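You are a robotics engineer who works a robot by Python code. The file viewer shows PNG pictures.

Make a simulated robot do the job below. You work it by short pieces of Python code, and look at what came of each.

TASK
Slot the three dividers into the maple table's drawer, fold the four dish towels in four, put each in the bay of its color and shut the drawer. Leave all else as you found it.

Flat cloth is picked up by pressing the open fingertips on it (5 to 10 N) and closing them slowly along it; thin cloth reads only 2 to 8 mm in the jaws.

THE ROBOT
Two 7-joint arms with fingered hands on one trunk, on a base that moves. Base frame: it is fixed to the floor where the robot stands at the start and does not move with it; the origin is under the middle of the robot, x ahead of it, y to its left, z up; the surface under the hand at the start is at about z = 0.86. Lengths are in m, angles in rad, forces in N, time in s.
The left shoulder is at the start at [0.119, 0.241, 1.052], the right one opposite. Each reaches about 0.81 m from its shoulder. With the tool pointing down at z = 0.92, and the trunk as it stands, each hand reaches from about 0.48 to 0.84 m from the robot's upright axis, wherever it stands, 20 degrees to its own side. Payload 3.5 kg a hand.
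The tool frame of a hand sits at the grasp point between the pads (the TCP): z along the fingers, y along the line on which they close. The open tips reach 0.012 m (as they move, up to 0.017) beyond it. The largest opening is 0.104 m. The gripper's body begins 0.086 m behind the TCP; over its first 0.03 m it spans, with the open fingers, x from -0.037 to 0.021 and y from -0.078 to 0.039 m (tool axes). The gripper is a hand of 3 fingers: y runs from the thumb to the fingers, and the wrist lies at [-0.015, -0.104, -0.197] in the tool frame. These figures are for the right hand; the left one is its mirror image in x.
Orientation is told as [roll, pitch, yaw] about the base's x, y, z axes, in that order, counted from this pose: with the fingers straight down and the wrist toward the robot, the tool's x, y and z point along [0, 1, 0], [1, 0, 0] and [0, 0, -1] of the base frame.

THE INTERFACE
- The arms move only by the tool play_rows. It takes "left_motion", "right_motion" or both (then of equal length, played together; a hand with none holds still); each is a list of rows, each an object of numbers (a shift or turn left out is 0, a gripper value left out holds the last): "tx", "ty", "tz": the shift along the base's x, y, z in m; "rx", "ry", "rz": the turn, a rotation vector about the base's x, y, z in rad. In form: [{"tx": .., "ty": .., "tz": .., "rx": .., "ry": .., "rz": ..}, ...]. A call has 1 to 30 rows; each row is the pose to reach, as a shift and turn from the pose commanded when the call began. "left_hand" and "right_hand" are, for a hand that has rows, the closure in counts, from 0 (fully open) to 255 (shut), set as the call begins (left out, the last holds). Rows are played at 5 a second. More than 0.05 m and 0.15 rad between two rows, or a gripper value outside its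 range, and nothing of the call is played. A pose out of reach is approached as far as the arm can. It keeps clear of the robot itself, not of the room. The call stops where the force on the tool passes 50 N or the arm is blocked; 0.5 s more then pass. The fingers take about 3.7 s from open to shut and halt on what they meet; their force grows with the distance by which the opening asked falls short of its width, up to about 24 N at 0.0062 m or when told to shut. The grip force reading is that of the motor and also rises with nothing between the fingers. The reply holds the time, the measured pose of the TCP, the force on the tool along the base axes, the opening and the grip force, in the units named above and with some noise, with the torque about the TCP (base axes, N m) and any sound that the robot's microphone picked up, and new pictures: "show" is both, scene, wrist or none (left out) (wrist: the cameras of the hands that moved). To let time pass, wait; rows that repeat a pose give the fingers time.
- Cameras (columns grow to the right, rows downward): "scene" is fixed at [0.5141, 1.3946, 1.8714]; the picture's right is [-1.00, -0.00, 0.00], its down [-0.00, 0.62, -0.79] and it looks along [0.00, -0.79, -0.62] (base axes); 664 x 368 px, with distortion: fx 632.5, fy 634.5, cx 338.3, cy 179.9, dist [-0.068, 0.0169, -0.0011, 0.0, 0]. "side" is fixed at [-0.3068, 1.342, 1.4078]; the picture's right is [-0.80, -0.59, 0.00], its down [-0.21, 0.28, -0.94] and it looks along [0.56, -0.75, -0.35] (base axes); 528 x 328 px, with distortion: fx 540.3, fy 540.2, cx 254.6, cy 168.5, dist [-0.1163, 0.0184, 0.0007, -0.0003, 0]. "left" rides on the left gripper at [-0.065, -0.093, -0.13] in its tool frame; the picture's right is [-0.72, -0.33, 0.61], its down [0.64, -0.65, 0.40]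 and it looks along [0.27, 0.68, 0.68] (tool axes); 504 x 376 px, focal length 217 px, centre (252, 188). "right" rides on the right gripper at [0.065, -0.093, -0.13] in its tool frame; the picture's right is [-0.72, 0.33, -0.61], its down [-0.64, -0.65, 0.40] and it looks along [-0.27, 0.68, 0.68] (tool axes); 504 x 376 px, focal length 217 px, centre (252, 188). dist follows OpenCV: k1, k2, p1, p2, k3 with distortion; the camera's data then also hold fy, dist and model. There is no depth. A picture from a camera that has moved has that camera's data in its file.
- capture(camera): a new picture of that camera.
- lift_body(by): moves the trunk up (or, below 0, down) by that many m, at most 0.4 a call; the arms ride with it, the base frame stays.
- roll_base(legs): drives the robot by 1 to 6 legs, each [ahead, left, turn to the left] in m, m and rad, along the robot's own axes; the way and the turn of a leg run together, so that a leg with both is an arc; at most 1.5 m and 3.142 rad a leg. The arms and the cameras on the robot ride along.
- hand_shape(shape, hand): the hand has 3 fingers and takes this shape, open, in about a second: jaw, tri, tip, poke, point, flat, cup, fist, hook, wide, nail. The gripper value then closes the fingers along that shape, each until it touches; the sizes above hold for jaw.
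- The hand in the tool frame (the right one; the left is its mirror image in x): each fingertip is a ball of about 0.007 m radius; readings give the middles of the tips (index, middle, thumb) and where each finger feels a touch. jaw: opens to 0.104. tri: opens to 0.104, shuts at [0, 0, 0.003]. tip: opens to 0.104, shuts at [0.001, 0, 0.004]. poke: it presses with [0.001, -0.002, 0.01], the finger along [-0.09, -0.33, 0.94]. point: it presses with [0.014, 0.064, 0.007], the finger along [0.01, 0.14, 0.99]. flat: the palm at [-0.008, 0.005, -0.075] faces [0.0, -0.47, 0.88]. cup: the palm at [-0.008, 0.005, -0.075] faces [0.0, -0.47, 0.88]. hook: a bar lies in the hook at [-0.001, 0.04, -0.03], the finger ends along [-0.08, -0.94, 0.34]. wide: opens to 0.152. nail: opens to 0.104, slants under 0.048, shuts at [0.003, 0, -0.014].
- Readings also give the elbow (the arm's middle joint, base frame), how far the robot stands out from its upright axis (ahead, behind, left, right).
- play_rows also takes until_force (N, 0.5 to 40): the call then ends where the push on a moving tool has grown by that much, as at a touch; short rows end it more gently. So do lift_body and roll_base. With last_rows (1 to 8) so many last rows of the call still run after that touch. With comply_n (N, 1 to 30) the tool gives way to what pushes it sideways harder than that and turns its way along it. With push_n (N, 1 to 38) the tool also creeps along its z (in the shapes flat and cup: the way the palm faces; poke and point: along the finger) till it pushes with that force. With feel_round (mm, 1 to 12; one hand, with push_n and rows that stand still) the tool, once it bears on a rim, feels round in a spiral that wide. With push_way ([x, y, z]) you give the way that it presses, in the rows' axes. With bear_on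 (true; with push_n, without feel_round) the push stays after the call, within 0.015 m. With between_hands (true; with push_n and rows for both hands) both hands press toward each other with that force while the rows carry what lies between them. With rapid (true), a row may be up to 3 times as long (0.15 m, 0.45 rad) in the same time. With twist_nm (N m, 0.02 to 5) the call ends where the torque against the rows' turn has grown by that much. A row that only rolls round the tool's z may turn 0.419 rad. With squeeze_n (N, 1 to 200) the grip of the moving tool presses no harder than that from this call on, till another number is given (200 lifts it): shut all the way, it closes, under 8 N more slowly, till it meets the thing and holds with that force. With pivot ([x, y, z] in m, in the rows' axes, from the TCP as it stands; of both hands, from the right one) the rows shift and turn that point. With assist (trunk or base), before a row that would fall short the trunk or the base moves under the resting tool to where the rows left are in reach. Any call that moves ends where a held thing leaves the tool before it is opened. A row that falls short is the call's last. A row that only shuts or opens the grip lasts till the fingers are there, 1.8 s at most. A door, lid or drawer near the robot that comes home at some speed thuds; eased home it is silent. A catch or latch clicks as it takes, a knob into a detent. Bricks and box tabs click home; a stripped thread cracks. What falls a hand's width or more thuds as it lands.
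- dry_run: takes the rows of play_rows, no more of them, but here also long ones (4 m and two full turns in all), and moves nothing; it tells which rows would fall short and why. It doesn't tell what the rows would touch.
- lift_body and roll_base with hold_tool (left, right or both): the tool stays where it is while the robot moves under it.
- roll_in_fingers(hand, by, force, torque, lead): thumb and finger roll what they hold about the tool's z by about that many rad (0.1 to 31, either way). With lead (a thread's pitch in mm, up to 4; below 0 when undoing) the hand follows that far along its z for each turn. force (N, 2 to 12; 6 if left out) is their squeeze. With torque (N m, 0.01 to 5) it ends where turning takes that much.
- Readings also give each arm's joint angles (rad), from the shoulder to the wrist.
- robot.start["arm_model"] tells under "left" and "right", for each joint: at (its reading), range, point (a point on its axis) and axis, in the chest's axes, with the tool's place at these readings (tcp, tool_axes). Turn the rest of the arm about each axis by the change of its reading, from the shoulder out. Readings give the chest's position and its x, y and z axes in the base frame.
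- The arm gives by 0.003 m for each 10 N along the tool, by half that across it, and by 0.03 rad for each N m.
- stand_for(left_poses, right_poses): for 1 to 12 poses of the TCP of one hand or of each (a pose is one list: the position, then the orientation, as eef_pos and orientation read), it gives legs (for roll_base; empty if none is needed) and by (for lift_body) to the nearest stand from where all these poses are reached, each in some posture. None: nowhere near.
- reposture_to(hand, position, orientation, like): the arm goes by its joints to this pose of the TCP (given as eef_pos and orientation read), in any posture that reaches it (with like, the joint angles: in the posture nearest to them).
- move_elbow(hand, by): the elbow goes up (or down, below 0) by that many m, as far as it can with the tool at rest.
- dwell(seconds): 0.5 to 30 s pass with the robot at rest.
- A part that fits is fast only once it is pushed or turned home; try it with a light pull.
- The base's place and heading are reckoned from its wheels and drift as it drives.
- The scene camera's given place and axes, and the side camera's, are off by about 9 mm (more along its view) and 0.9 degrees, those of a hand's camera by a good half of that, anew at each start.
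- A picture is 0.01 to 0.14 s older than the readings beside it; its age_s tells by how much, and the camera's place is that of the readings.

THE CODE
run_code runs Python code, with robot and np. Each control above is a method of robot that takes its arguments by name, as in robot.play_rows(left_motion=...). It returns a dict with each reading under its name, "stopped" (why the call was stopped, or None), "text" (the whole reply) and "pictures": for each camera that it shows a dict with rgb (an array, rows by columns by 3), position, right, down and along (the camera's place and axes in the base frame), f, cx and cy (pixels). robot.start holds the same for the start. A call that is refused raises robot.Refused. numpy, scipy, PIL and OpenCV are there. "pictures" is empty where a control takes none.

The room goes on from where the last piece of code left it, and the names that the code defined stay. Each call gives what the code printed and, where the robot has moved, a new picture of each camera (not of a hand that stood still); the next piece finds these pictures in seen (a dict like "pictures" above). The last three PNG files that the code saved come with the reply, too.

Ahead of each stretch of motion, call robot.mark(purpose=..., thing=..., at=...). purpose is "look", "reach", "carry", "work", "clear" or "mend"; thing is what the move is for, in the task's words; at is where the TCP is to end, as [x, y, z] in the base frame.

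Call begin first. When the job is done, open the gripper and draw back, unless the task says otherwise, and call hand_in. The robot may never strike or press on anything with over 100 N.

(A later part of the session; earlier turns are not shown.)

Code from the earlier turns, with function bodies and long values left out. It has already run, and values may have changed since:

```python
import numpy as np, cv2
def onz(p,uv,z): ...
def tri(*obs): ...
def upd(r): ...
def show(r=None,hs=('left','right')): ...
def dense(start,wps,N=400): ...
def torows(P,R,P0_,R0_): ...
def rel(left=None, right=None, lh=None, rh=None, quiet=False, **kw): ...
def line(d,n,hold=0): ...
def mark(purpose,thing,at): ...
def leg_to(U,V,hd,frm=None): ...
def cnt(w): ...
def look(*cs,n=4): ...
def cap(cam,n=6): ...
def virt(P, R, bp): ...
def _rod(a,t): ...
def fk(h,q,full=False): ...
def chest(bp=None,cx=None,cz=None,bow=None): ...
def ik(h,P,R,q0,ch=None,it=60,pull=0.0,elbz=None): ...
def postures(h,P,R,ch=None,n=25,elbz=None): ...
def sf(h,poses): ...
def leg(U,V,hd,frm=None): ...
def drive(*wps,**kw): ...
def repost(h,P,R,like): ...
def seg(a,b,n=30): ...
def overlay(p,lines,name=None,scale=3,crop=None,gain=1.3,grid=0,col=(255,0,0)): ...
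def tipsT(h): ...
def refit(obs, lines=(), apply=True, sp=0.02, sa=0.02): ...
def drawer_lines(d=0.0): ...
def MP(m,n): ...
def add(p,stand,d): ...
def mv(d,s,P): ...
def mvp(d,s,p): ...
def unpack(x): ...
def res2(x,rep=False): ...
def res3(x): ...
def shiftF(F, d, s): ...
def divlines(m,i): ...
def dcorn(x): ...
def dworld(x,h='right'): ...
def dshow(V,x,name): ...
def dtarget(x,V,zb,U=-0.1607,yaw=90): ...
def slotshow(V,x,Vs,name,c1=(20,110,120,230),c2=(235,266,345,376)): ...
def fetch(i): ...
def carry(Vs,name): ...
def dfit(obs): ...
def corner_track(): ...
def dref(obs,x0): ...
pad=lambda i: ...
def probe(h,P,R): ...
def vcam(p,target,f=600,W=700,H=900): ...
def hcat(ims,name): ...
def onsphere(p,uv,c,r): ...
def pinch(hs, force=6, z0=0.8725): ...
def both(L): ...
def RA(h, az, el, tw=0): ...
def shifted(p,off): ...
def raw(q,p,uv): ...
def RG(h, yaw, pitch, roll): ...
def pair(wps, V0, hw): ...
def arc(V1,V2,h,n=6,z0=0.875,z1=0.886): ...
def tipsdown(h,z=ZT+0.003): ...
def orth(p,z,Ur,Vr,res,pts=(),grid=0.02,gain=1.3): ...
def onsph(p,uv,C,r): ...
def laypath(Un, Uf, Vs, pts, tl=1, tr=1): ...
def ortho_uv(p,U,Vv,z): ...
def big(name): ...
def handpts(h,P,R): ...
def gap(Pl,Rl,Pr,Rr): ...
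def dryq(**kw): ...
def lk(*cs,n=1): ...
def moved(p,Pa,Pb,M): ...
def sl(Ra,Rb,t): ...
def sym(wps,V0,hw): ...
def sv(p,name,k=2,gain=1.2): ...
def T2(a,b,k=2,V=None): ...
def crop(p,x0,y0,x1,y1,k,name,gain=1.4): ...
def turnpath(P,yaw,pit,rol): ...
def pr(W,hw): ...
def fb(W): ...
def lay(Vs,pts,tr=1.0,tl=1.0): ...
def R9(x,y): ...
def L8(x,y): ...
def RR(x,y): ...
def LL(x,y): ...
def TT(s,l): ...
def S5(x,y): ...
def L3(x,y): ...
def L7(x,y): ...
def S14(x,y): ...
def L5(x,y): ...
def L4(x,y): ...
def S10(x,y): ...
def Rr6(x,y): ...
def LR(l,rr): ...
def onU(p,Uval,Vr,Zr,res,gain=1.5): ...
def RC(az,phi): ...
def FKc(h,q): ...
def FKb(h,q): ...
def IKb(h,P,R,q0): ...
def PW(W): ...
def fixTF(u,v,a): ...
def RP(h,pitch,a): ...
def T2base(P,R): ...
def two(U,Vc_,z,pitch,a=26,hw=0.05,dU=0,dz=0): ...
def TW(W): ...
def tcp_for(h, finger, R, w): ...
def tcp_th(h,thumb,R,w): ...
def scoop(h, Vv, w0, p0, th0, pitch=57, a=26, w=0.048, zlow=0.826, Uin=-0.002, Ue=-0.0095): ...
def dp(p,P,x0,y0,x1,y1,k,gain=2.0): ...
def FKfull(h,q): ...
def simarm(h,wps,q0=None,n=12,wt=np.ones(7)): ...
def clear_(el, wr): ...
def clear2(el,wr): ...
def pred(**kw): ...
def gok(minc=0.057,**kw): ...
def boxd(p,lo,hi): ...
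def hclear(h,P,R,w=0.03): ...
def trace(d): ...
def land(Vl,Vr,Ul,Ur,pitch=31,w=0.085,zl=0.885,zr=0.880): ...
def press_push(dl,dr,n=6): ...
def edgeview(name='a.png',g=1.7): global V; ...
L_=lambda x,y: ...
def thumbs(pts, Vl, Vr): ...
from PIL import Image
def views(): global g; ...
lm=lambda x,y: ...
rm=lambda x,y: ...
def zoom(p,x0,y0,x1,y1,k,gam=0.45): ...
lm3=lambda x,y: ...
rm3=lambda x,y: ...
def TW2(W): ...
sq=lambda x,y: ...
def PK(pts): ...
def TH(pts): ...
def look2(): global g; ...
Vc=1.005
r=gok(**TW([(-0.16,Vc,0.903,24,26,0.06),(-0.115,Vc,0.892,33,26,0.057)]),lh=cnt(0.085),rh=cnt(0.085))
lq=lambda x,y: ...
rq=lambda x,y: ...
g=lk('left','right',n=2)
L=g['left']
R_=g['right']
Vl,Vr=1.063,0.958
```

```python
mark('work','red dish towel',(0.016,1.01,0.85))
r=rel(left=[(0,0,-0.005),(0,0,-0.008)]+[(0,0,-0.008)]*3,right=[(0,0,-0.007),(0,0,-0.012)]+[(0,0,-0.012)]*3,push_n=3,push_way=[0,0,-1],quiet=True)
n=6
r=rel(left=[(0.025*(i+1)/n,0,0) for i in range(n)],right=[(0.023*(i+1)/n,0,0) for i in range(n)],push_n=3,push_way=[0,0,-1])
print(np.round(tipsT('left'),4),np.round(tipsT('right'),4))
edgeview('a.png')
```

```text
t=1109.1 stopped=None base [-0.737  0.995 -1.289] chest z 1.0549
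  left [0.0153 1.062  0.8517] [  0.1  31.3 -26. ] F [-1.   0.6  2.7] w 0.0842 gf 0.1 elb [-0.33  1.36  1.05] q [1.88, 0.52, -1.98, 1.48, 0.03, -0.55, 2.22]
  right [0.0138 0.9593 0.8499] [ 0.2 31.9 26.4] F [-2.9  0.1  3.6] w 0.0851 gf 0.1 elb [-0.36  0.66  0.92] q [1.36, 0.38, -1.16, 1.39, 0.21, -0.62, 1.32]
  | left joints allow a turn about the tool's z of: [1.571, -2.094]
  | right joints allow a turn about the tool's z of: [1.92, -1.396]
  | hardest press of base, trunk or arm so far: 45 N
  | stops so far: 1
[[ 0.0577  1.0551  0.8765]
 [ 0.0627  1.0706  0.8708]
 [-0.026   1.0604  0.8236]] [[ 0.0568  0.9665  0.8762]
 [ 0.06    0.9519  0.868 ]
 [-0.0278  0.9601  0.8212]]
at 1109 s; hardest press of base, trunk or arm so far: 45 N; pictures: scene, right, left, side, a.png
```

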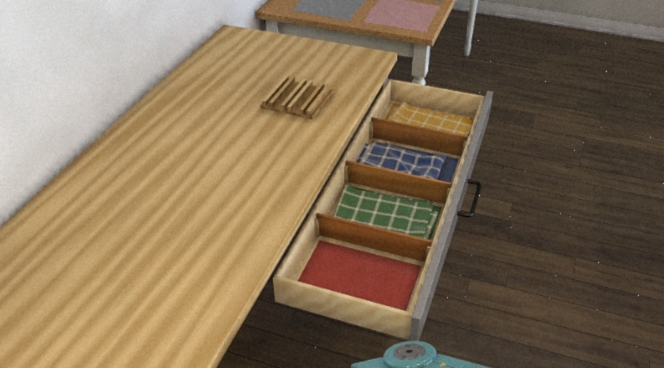

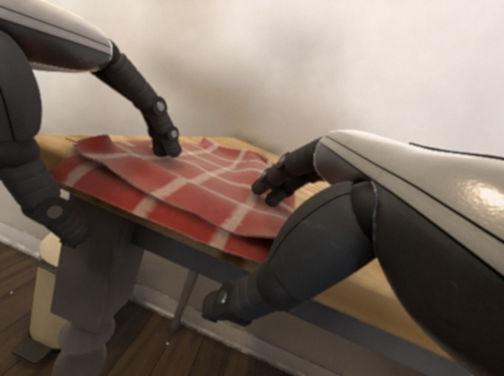

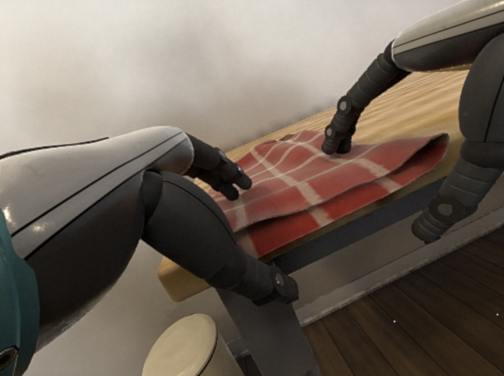

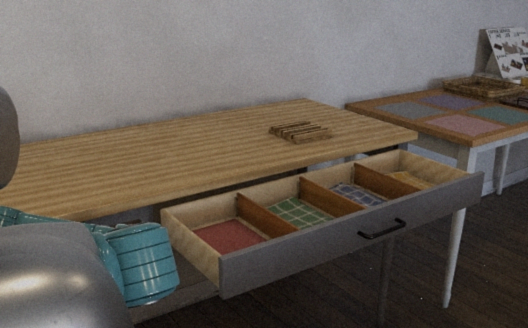

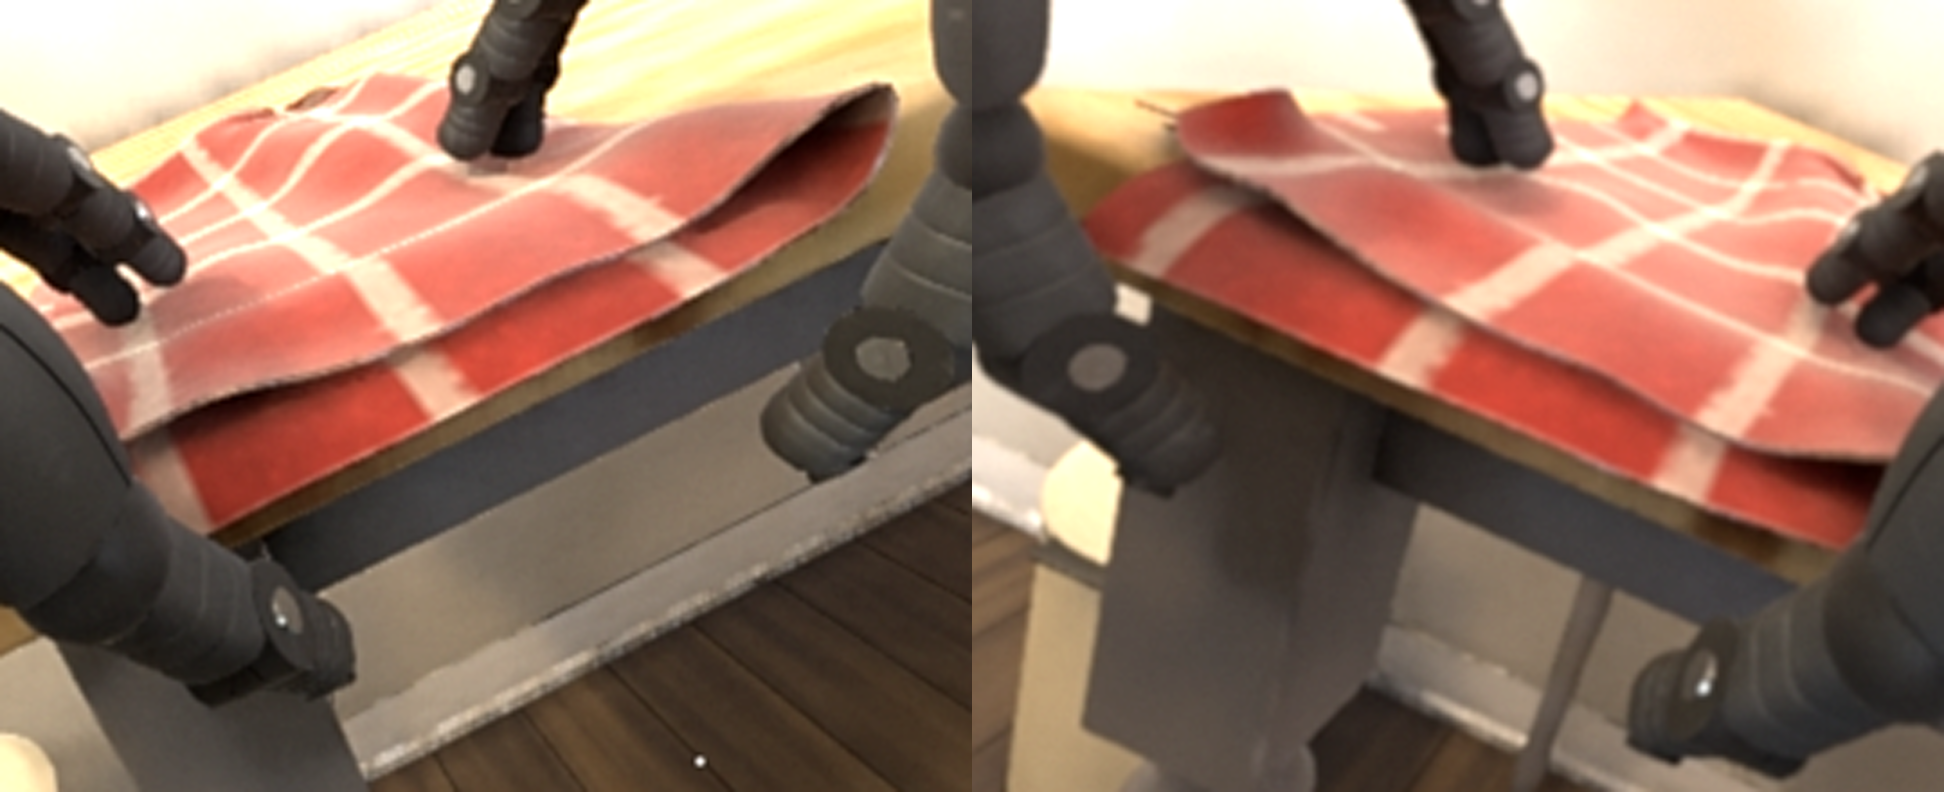

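```python
g=lk('left','right',n=8);L=g['left'];R_=g['right']
for nme,a,b in [('top s3',(660,238),(1712,437)),('top s2',(415,340),(1445,308)),('top s1',(152,425),(1205,170)),('bot s3',(705,288),(1680,490)),('bot s2',(455,410),(1405,378)),('bot s1',(190,535),(1133,265))]:
    print(nme,tri((L,lm(*a)),(R_,rm(*b))))
for z in (0.862,0.866,0.87): print(z,onz(R_,rm(1138,103),z),onz(R_,rm(1165,126),z))
hcat([zoom(L,330,110,460,210,8,0.55),zoom(R_,40,115,150,215,8,0.55)],'a.png')
```

```text
top s3 (array([-0.014 ,  0.9716,  0.8589]), [0.8, 0.8])
top s2 (array([-0.0164,  1.0222,  0.8619]), [0.4, 0.4])
top s1 (array([-0.0164,  1.0706,  0.8676]), [0.5, 0.5])
bot s3 (array([-0.0231,  0.9723,  0.852 ]), [0.4, 0.4])
bot s2 (array([-0.0236,  1.0219,  0.8506]), [0.0, 0.1])
bot s1 (array([-0.0254,  1.0719,  0.8507]), [0.6, 0.6])
0.862 [0.0119 1.1157 0.862 ] [0.0064 1.1029 0.862 ]
0.866 [0.0022 1.1053 0.866 ] [-0.0029  1.0934  0.866 ]
0.87 [-0.0074  1.0949  0.87  ] [-0.0122  1.0838  0.87  ]
at 1109 s; hardest press of base, trunk or arm so far: 45 N; pictures: a.png
```

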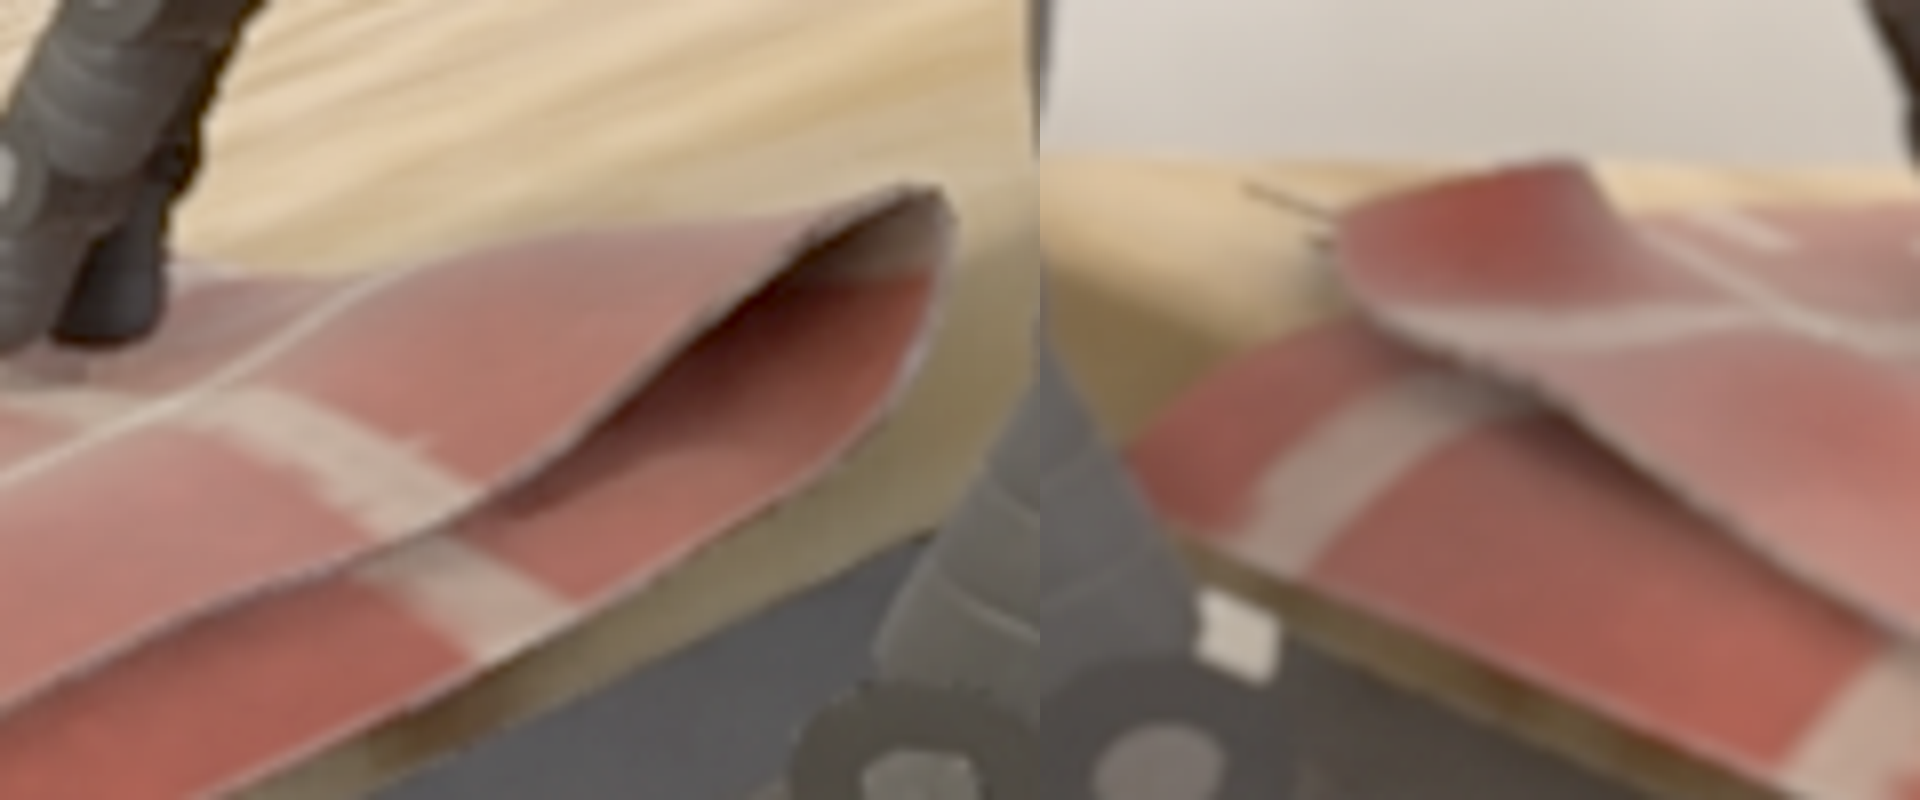

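```python
Vl,Vr=1.062,0.959
mark('reach','red dish towel',(0.018,1.01,0.862))
d=thumbs([(-0.023,0.828,35,0.078),(-0.0165,0.831,41,0.063),(-0.0145,0.835,45,0.05),(-0.015,0.846,44,0.05),(-0.0145,0.851,36,0.05),(-0.014,0.851,21,0.05)],Vl,Vr)
r=gok(**d,lh=cnt(0.05),rh=cnt(0.05),n=16)
print(np.round(tipsT('left'),4),np.round(tipsT('right'),4))
edgeview('a.png')
```

```text
pred {'left': (np.float64(0.183), [-0.33, 1.34, 1.1], [2.08, 0.45, -2.17, 1.41, 0.49, -0.4, 2.08]), 'right': (np.float64(0.183), [-0.35, 0.67, 0.96], [1.51, 0.36, -1.22, 1.31, 0.6, -0.74, 1.16])}
t=1111.2 stopped=stopped in row 9 (left hand): the held thing left the tool; the commanded pose is now the measured one base [-0.737  0.995 -1.289] chest z 1.0535
  left [0.0104 1.063  0.8706] [ -0.2  40.  -25.9] F [-0.7  0.7 -0.1] w 0.0496 gf 0.0 elb [-0.34  1.37  1.03] q [1.81, 0.58, -1.89, 1.56, -0.21, -0.65, 2.26]
  right [0.0088 0.9575 0.8672] [-0.3 39.  25.8] F [-1.1  0.9 -4. ] w 0.0462 gf 0.0 elb [-0.37  0.66  0.9 ] q [1.28, 0.39, -1.08, 1.48, 0.01, -0.64, 1.36]
  | left joints allow a turn about the tool's z of: [2.094, -2.793]
  | right joints allow a turn about the tool's z of: [2.443, -1.745]
  | hardest press of base, trunk or arm so far: 45 N
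  | stops so far: 1
  | stopped in row 9 (left hand): the held thing left the tool; the commanded pose is now the measured one
[[ 0.0357  1.0564  0.8908]
 [ 0.0406  1.0704  0.8855]
 [-0.015   1.0633  0.8444]] [[ 0.0333  0.9648  0.8859]
 [ 0.0376  0.9491  0.8807]
 [-0.016   0.9593  0.8433]]
at 1111 s; hardest press of base, trunk or arm so far: 45 N; pictures: scene, right, left, side, a.png
```

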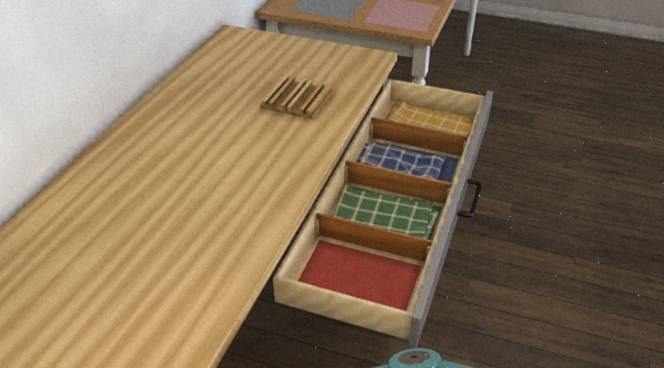

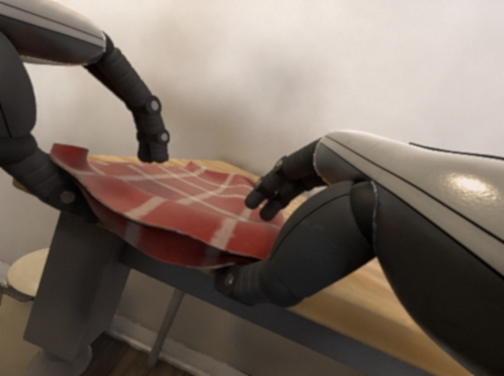

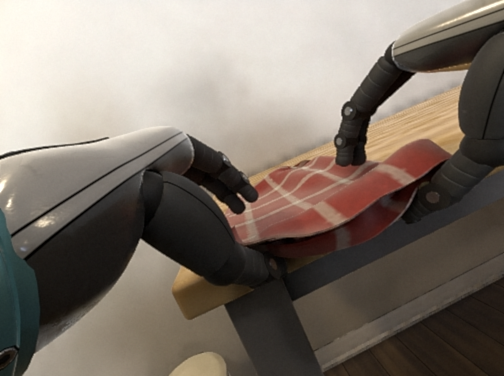

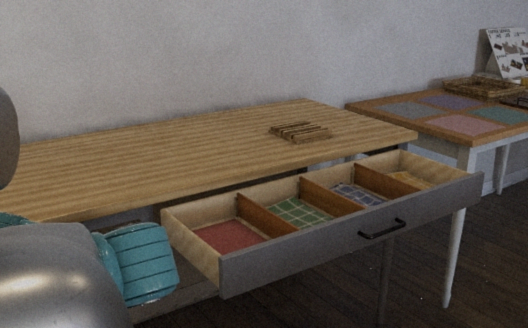

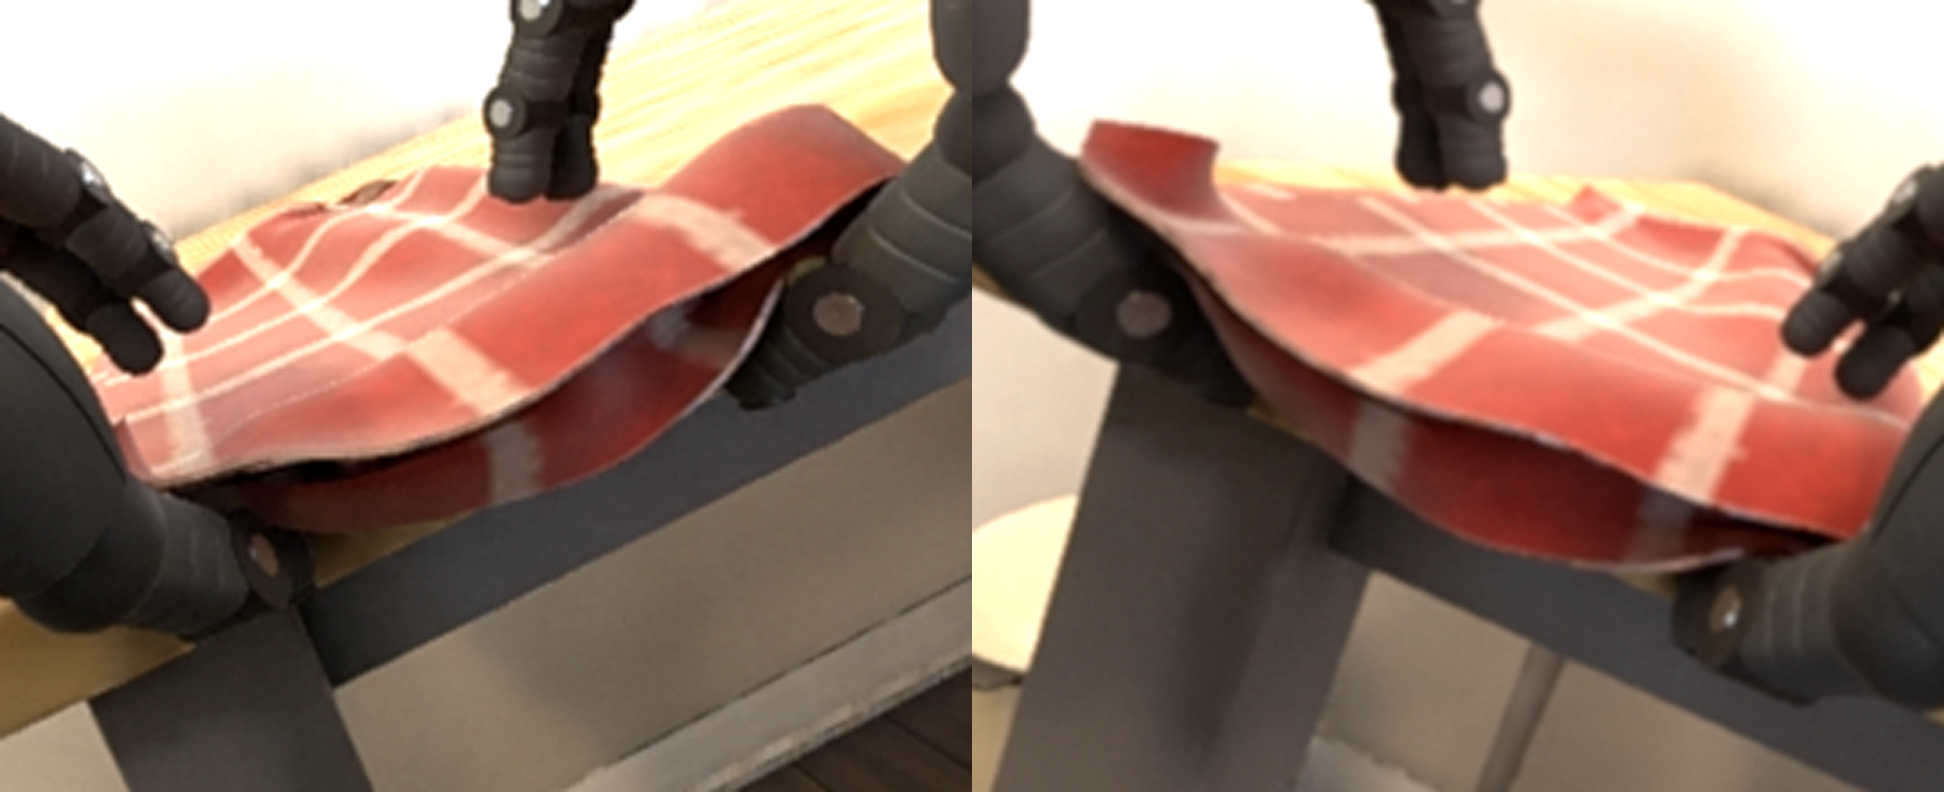

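```python
g=lk('left','right',n=8);L=g['left'];R_=g['right']
Image.fromarray(zoom(L,225,130,460,290,8,0.5)).save('a.png')
Image.fromarray(zoom(R_,35,130,290,300,7,0.5)).save('b.png')
for nme,a,b in [('top s3',(755,258),(1685,495)),('top s2',(510,405),(1378,388)),('top s1',(185,478),(1160,222)),('bot s2',(513,497),(1372,480)),('bot s3',(742,352),(1665,568))]:
    print(nme,tri((L,lm(*a)),(R_,rm(*b))))
```

```text
top s3 (array([-0.0364,  0.9688,  0.8691]), [1.0, 1.1])
top s2 (array([-0.0393,  1.0178,  0.8655]), [0.4, 0.4])
top s1 (array([-0.0267,  1.07  ,  0.8711]), [2.0, 2.1])
bot s2 (array([-0.0291,  1.0191,  0.845 ]), [0.6, 0.7])
bot s3 (array([-0.0253,  0.9682,  0.8499]), [0.0, 0.1])
at 1111 s; hardest press of base, trunk or arm so far: 45 N; pictures: a.png, b.png
```

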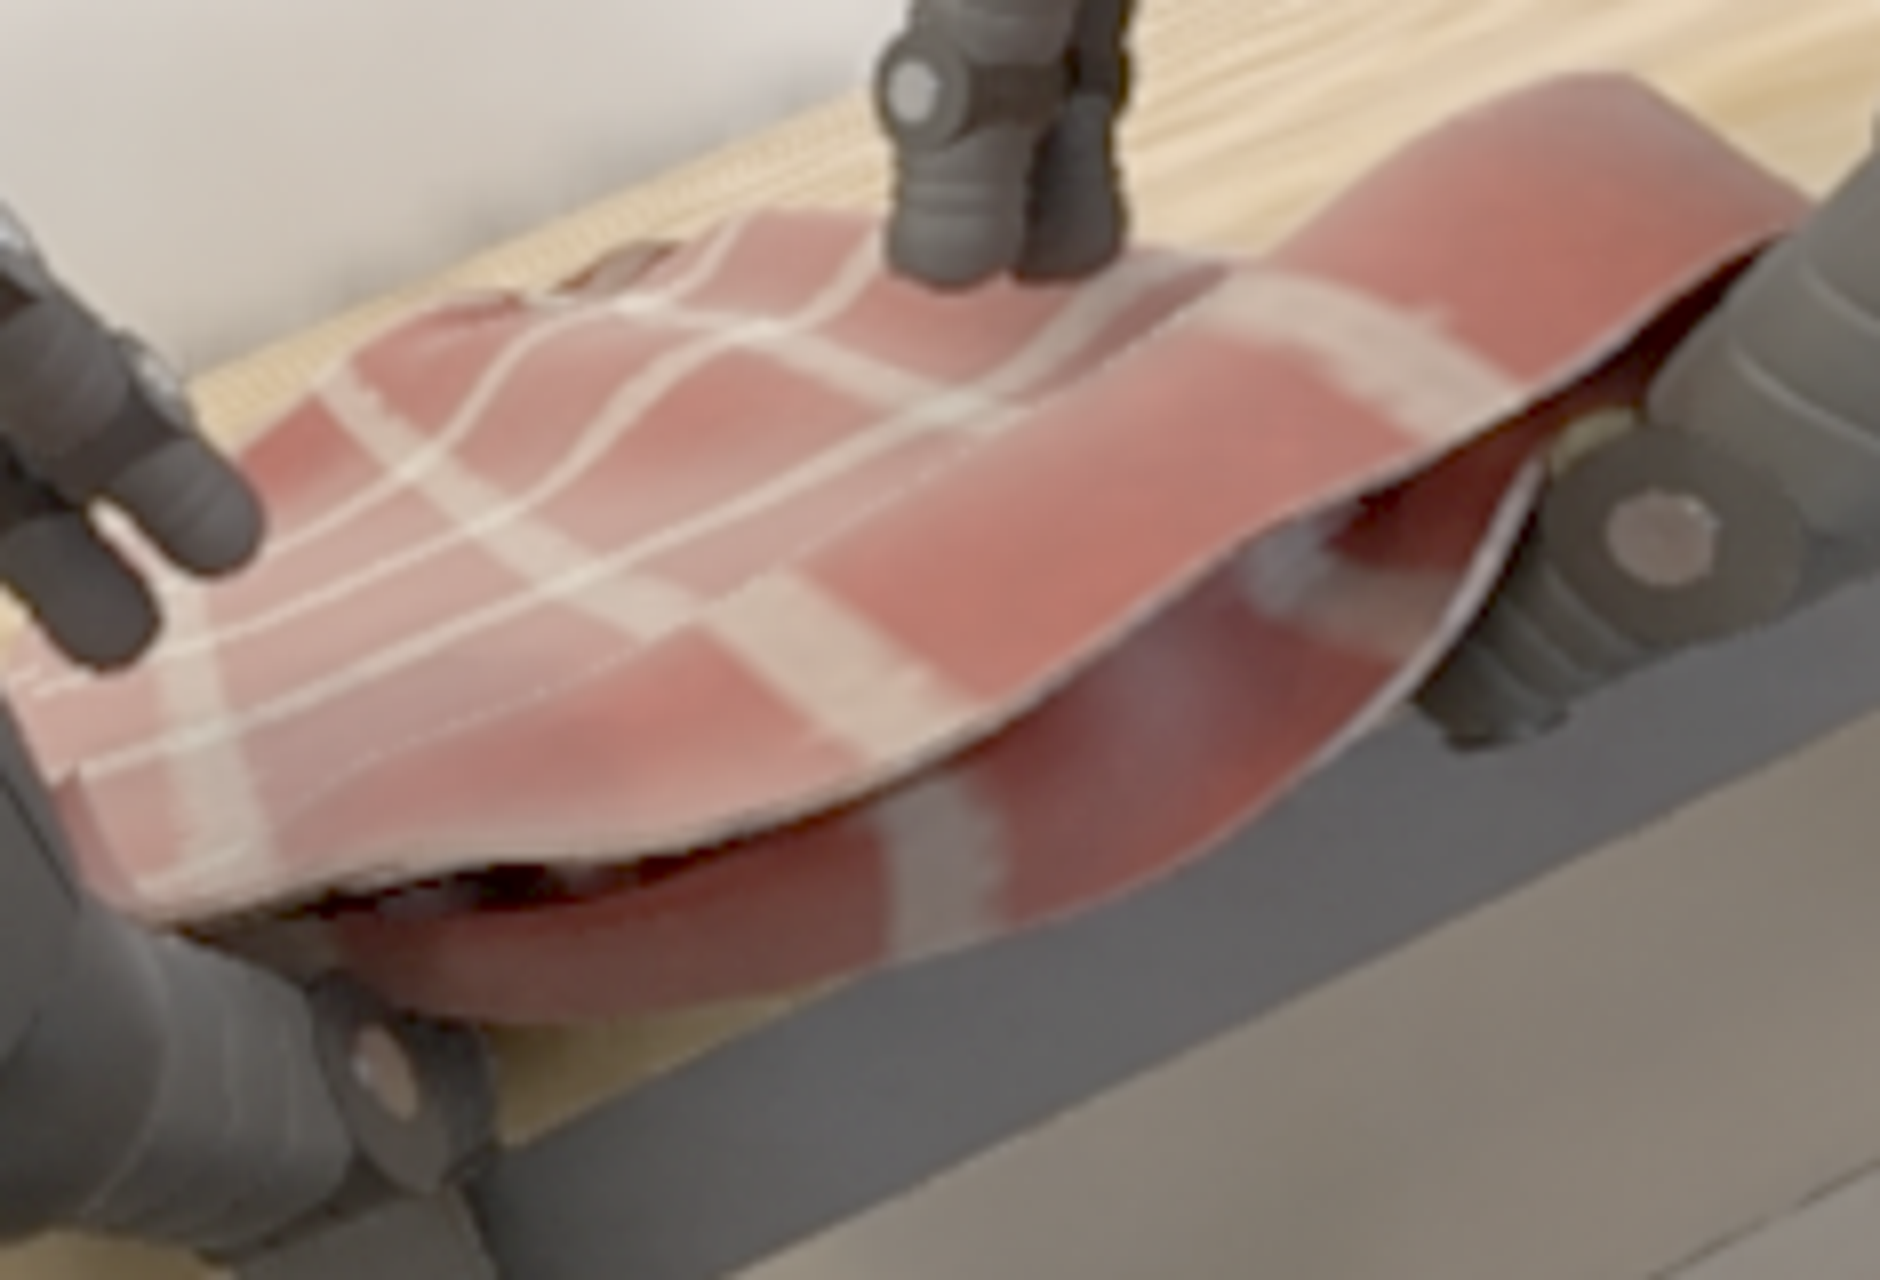

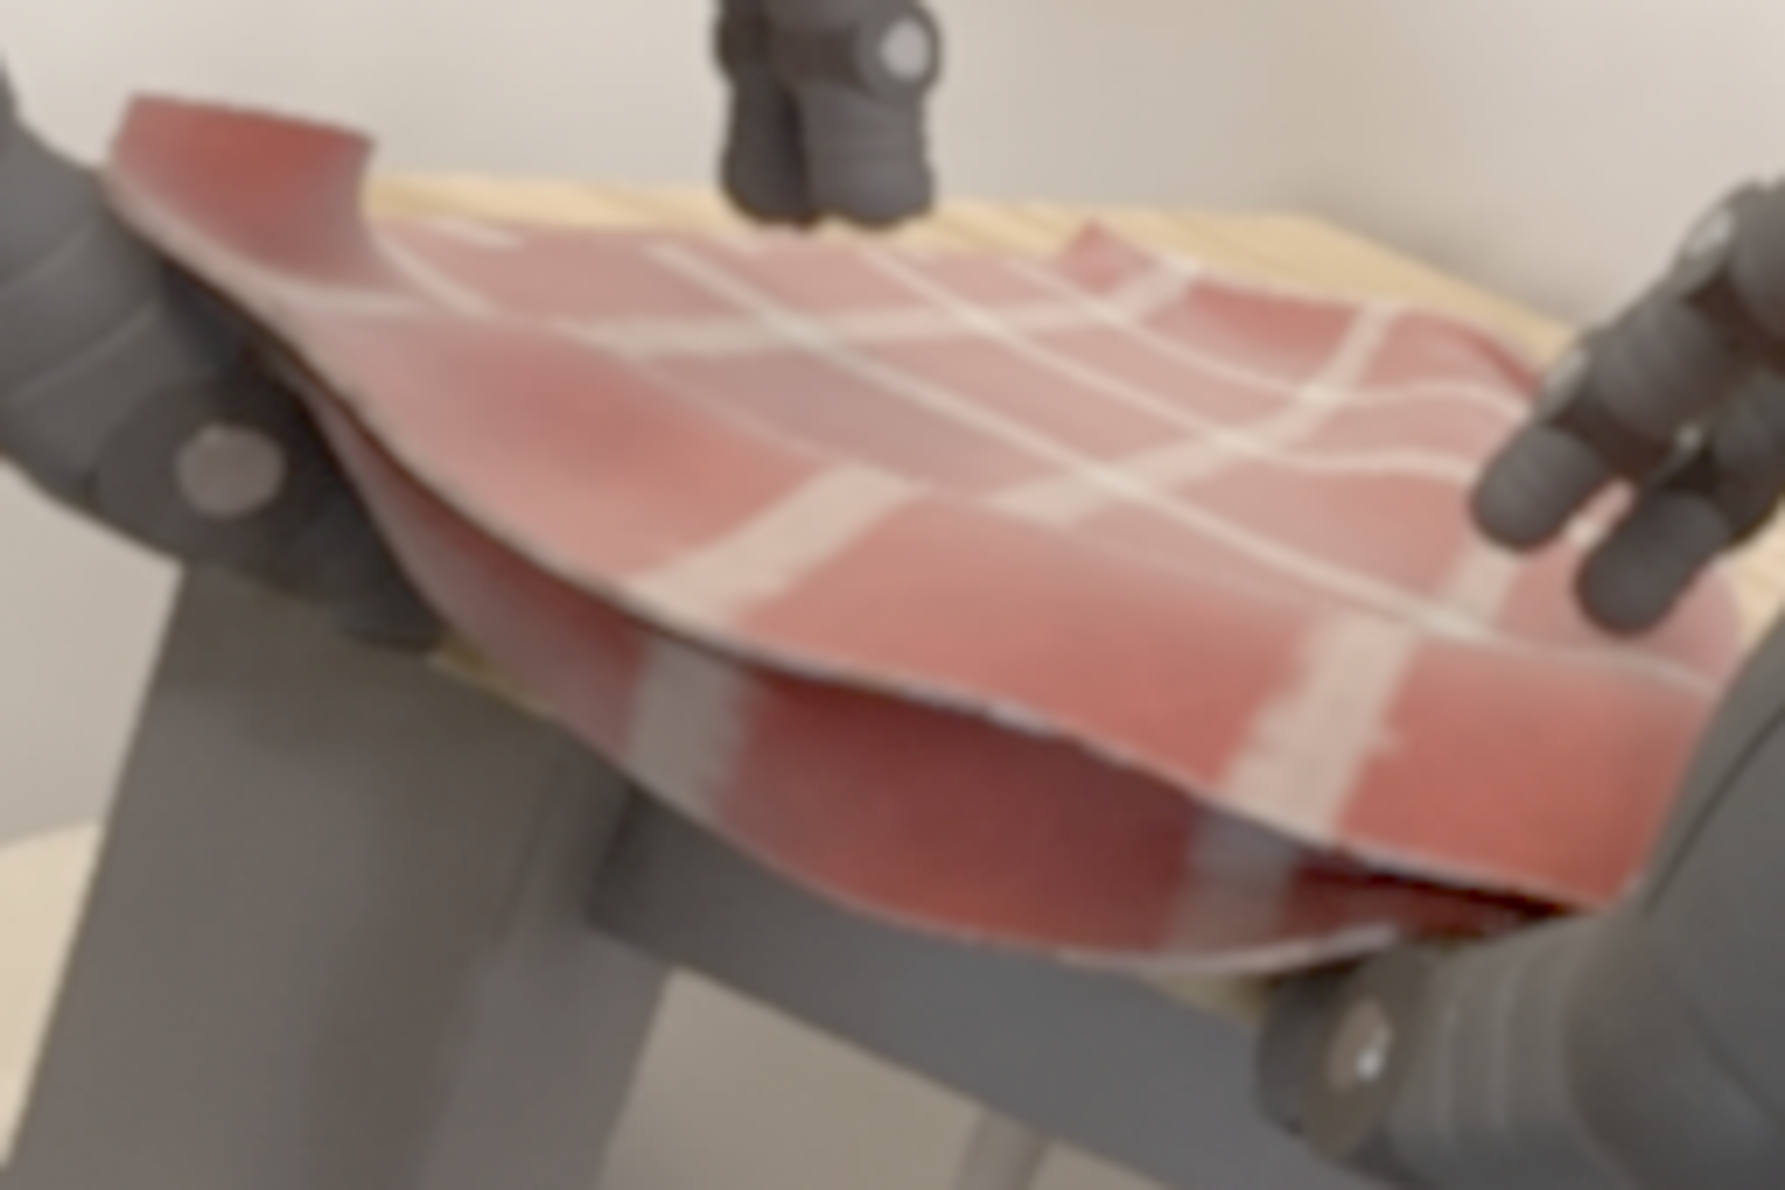

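```python
mark('work','red dish towel',(-0.02,1.01,0.86))
d=thumbs([(-0.026,0.848,38,0.048),(-0.032,0.851,29,0.048),(-0.032,0.851,19,0.048)],Vl,Vr)
r=gok(**d,n=7,quiet=True); print(r['stopped'])
print(np.round(tipsT('left'),4),np.round(tipsT('right'),4))
edgeview('a.png')
```

```text
None
[[ 0.0273  1.0565  0.8774]
 [ 0.0293  1.0716  0.8713]
 [-0.0333  1.0615  0.8544]] [[ 0.0269  0.9657  0.8777]
 [ 0.0296  0.9498  0.8699]
 [-0.0339  0.9597  0.8547]]
at 1113 s; hardest press of base, trunk or arm so far: 45 N; pictures: scene, right, left, side, a.png
```

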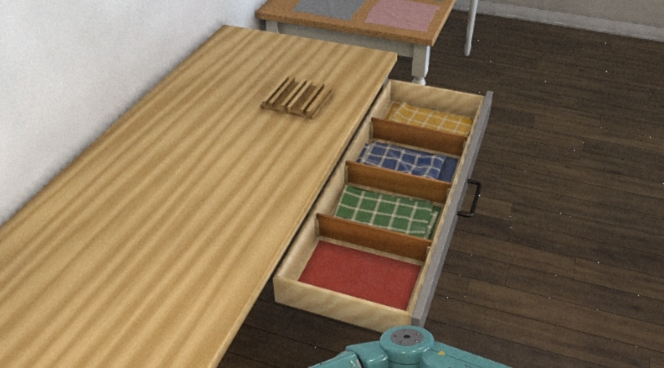

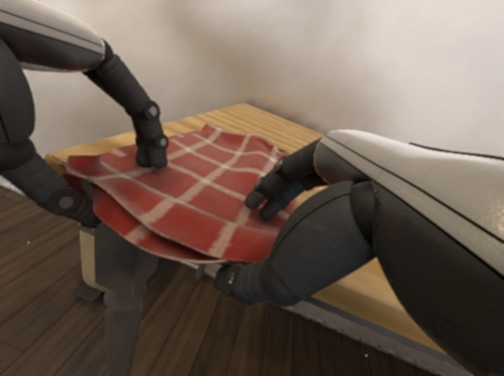

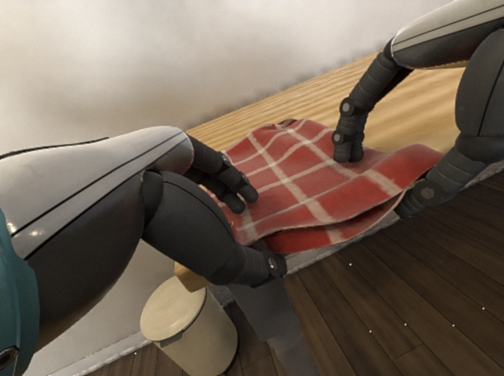

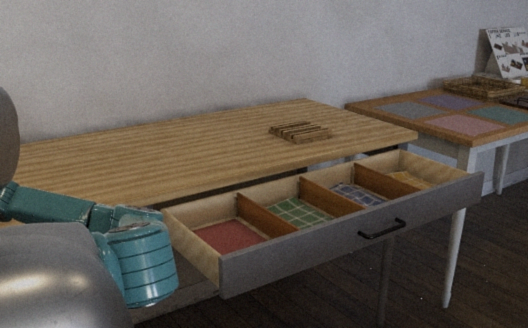

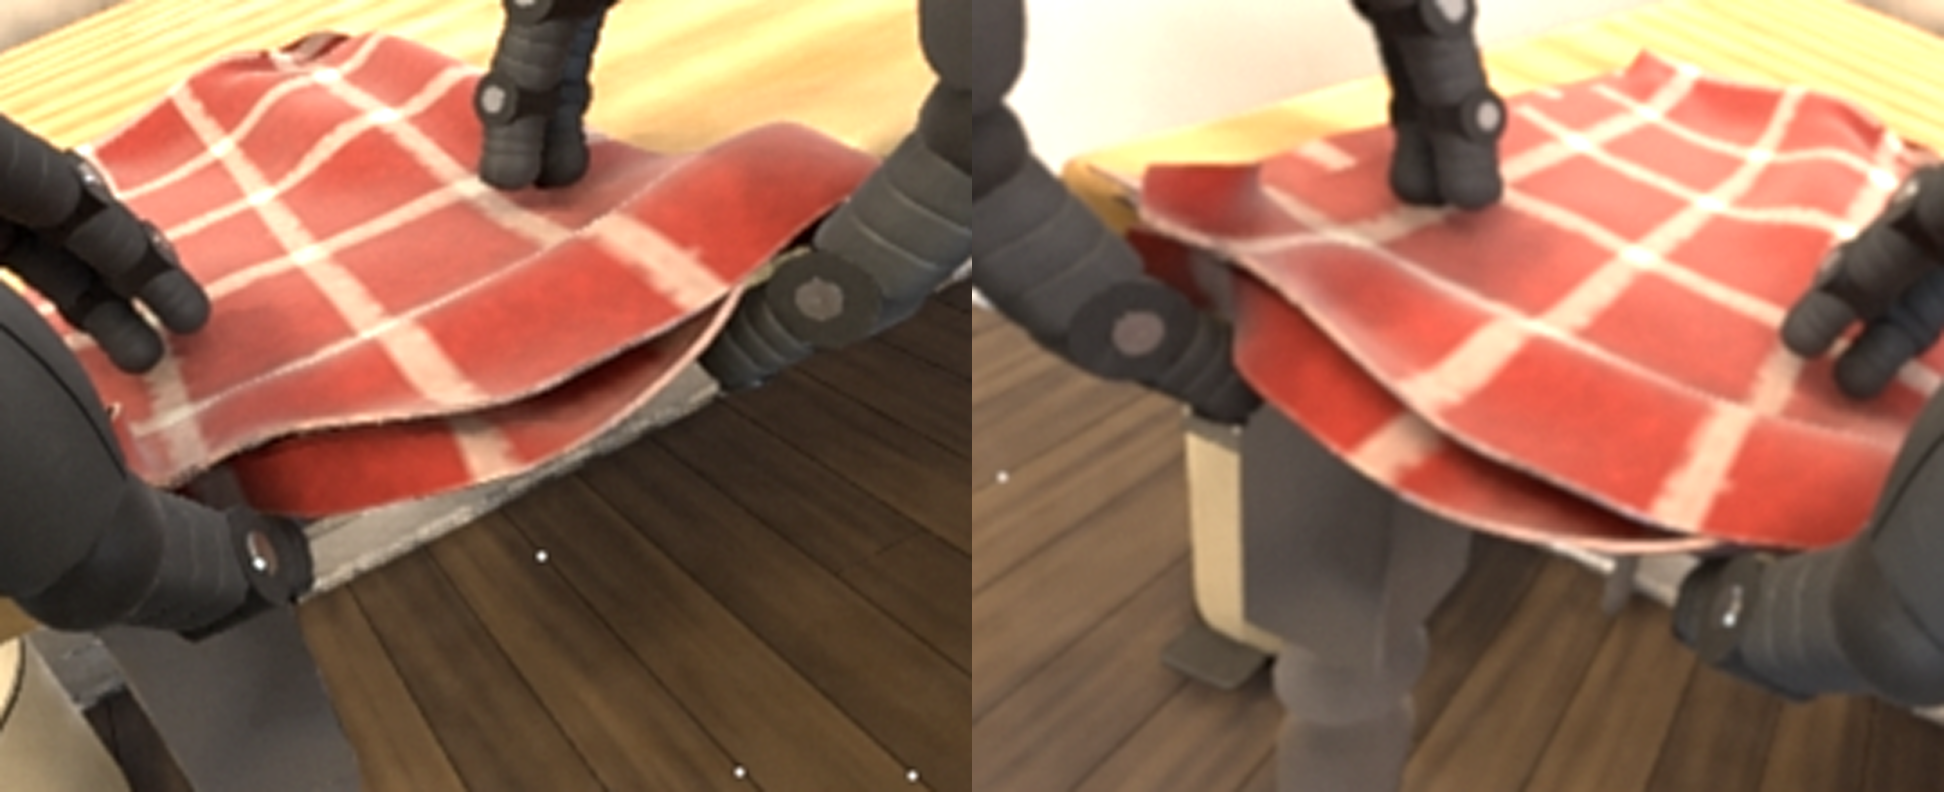

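```python
g=lk('left','right',n=8);L=g['left'];R_=g['right']
hcat([zoom(L,225,200,335,290,9,0.5),zoom(R_,35,145,145,235,9,0.5)],'a.png')
hcat([zoom(L,340,135,450,235,9,0.5),zoom(R_,180,205,290,305,9,0.5)],'b.png')
for nme,a,b in [('top s3',(705,305),(1675,525)),('top s2',(462,410),(1412,405)),('top s1',(185,478),(1200,238)),('bot s2',(497,478),(1370,475))]:
    print(nme,tri((L,lm(*a)),(R_,rm(*b))))
for z in (0.858,0.862,0.866): print(z,onz(R_,rm(1092,170),z),onz(R_,rm(1138,205),z))
```

```text
top s3 (array([-0.0377,  0.9702,  0.8686]), [0.4, 0.5])
top s2 (array([-0.0377,  1.02  ,  0.8695]), [0.1, 0.2])
top s1 (array([-0.0293,  1.0708,  0.8758]), [1.3, 1.3])
bot s2 (array([-0.0465,  1.0203,  0.8602]), [0.1, 0.1])
0.858 [-0.0025  1.1273  0.858 ] [-0.0069  1.1102  0.858 ]
0.862 [-0.0071  1.1213  0.862 ] [-0.0114  1.1048  0.862 ]
0.866 [-0.0117  1.1153  0.866 ] [-0.0158  1.0994  0.866 ]
at 1113 s; hardest press of base, trunk or arm so far: 45 N; pictures: a.png, b.png
```

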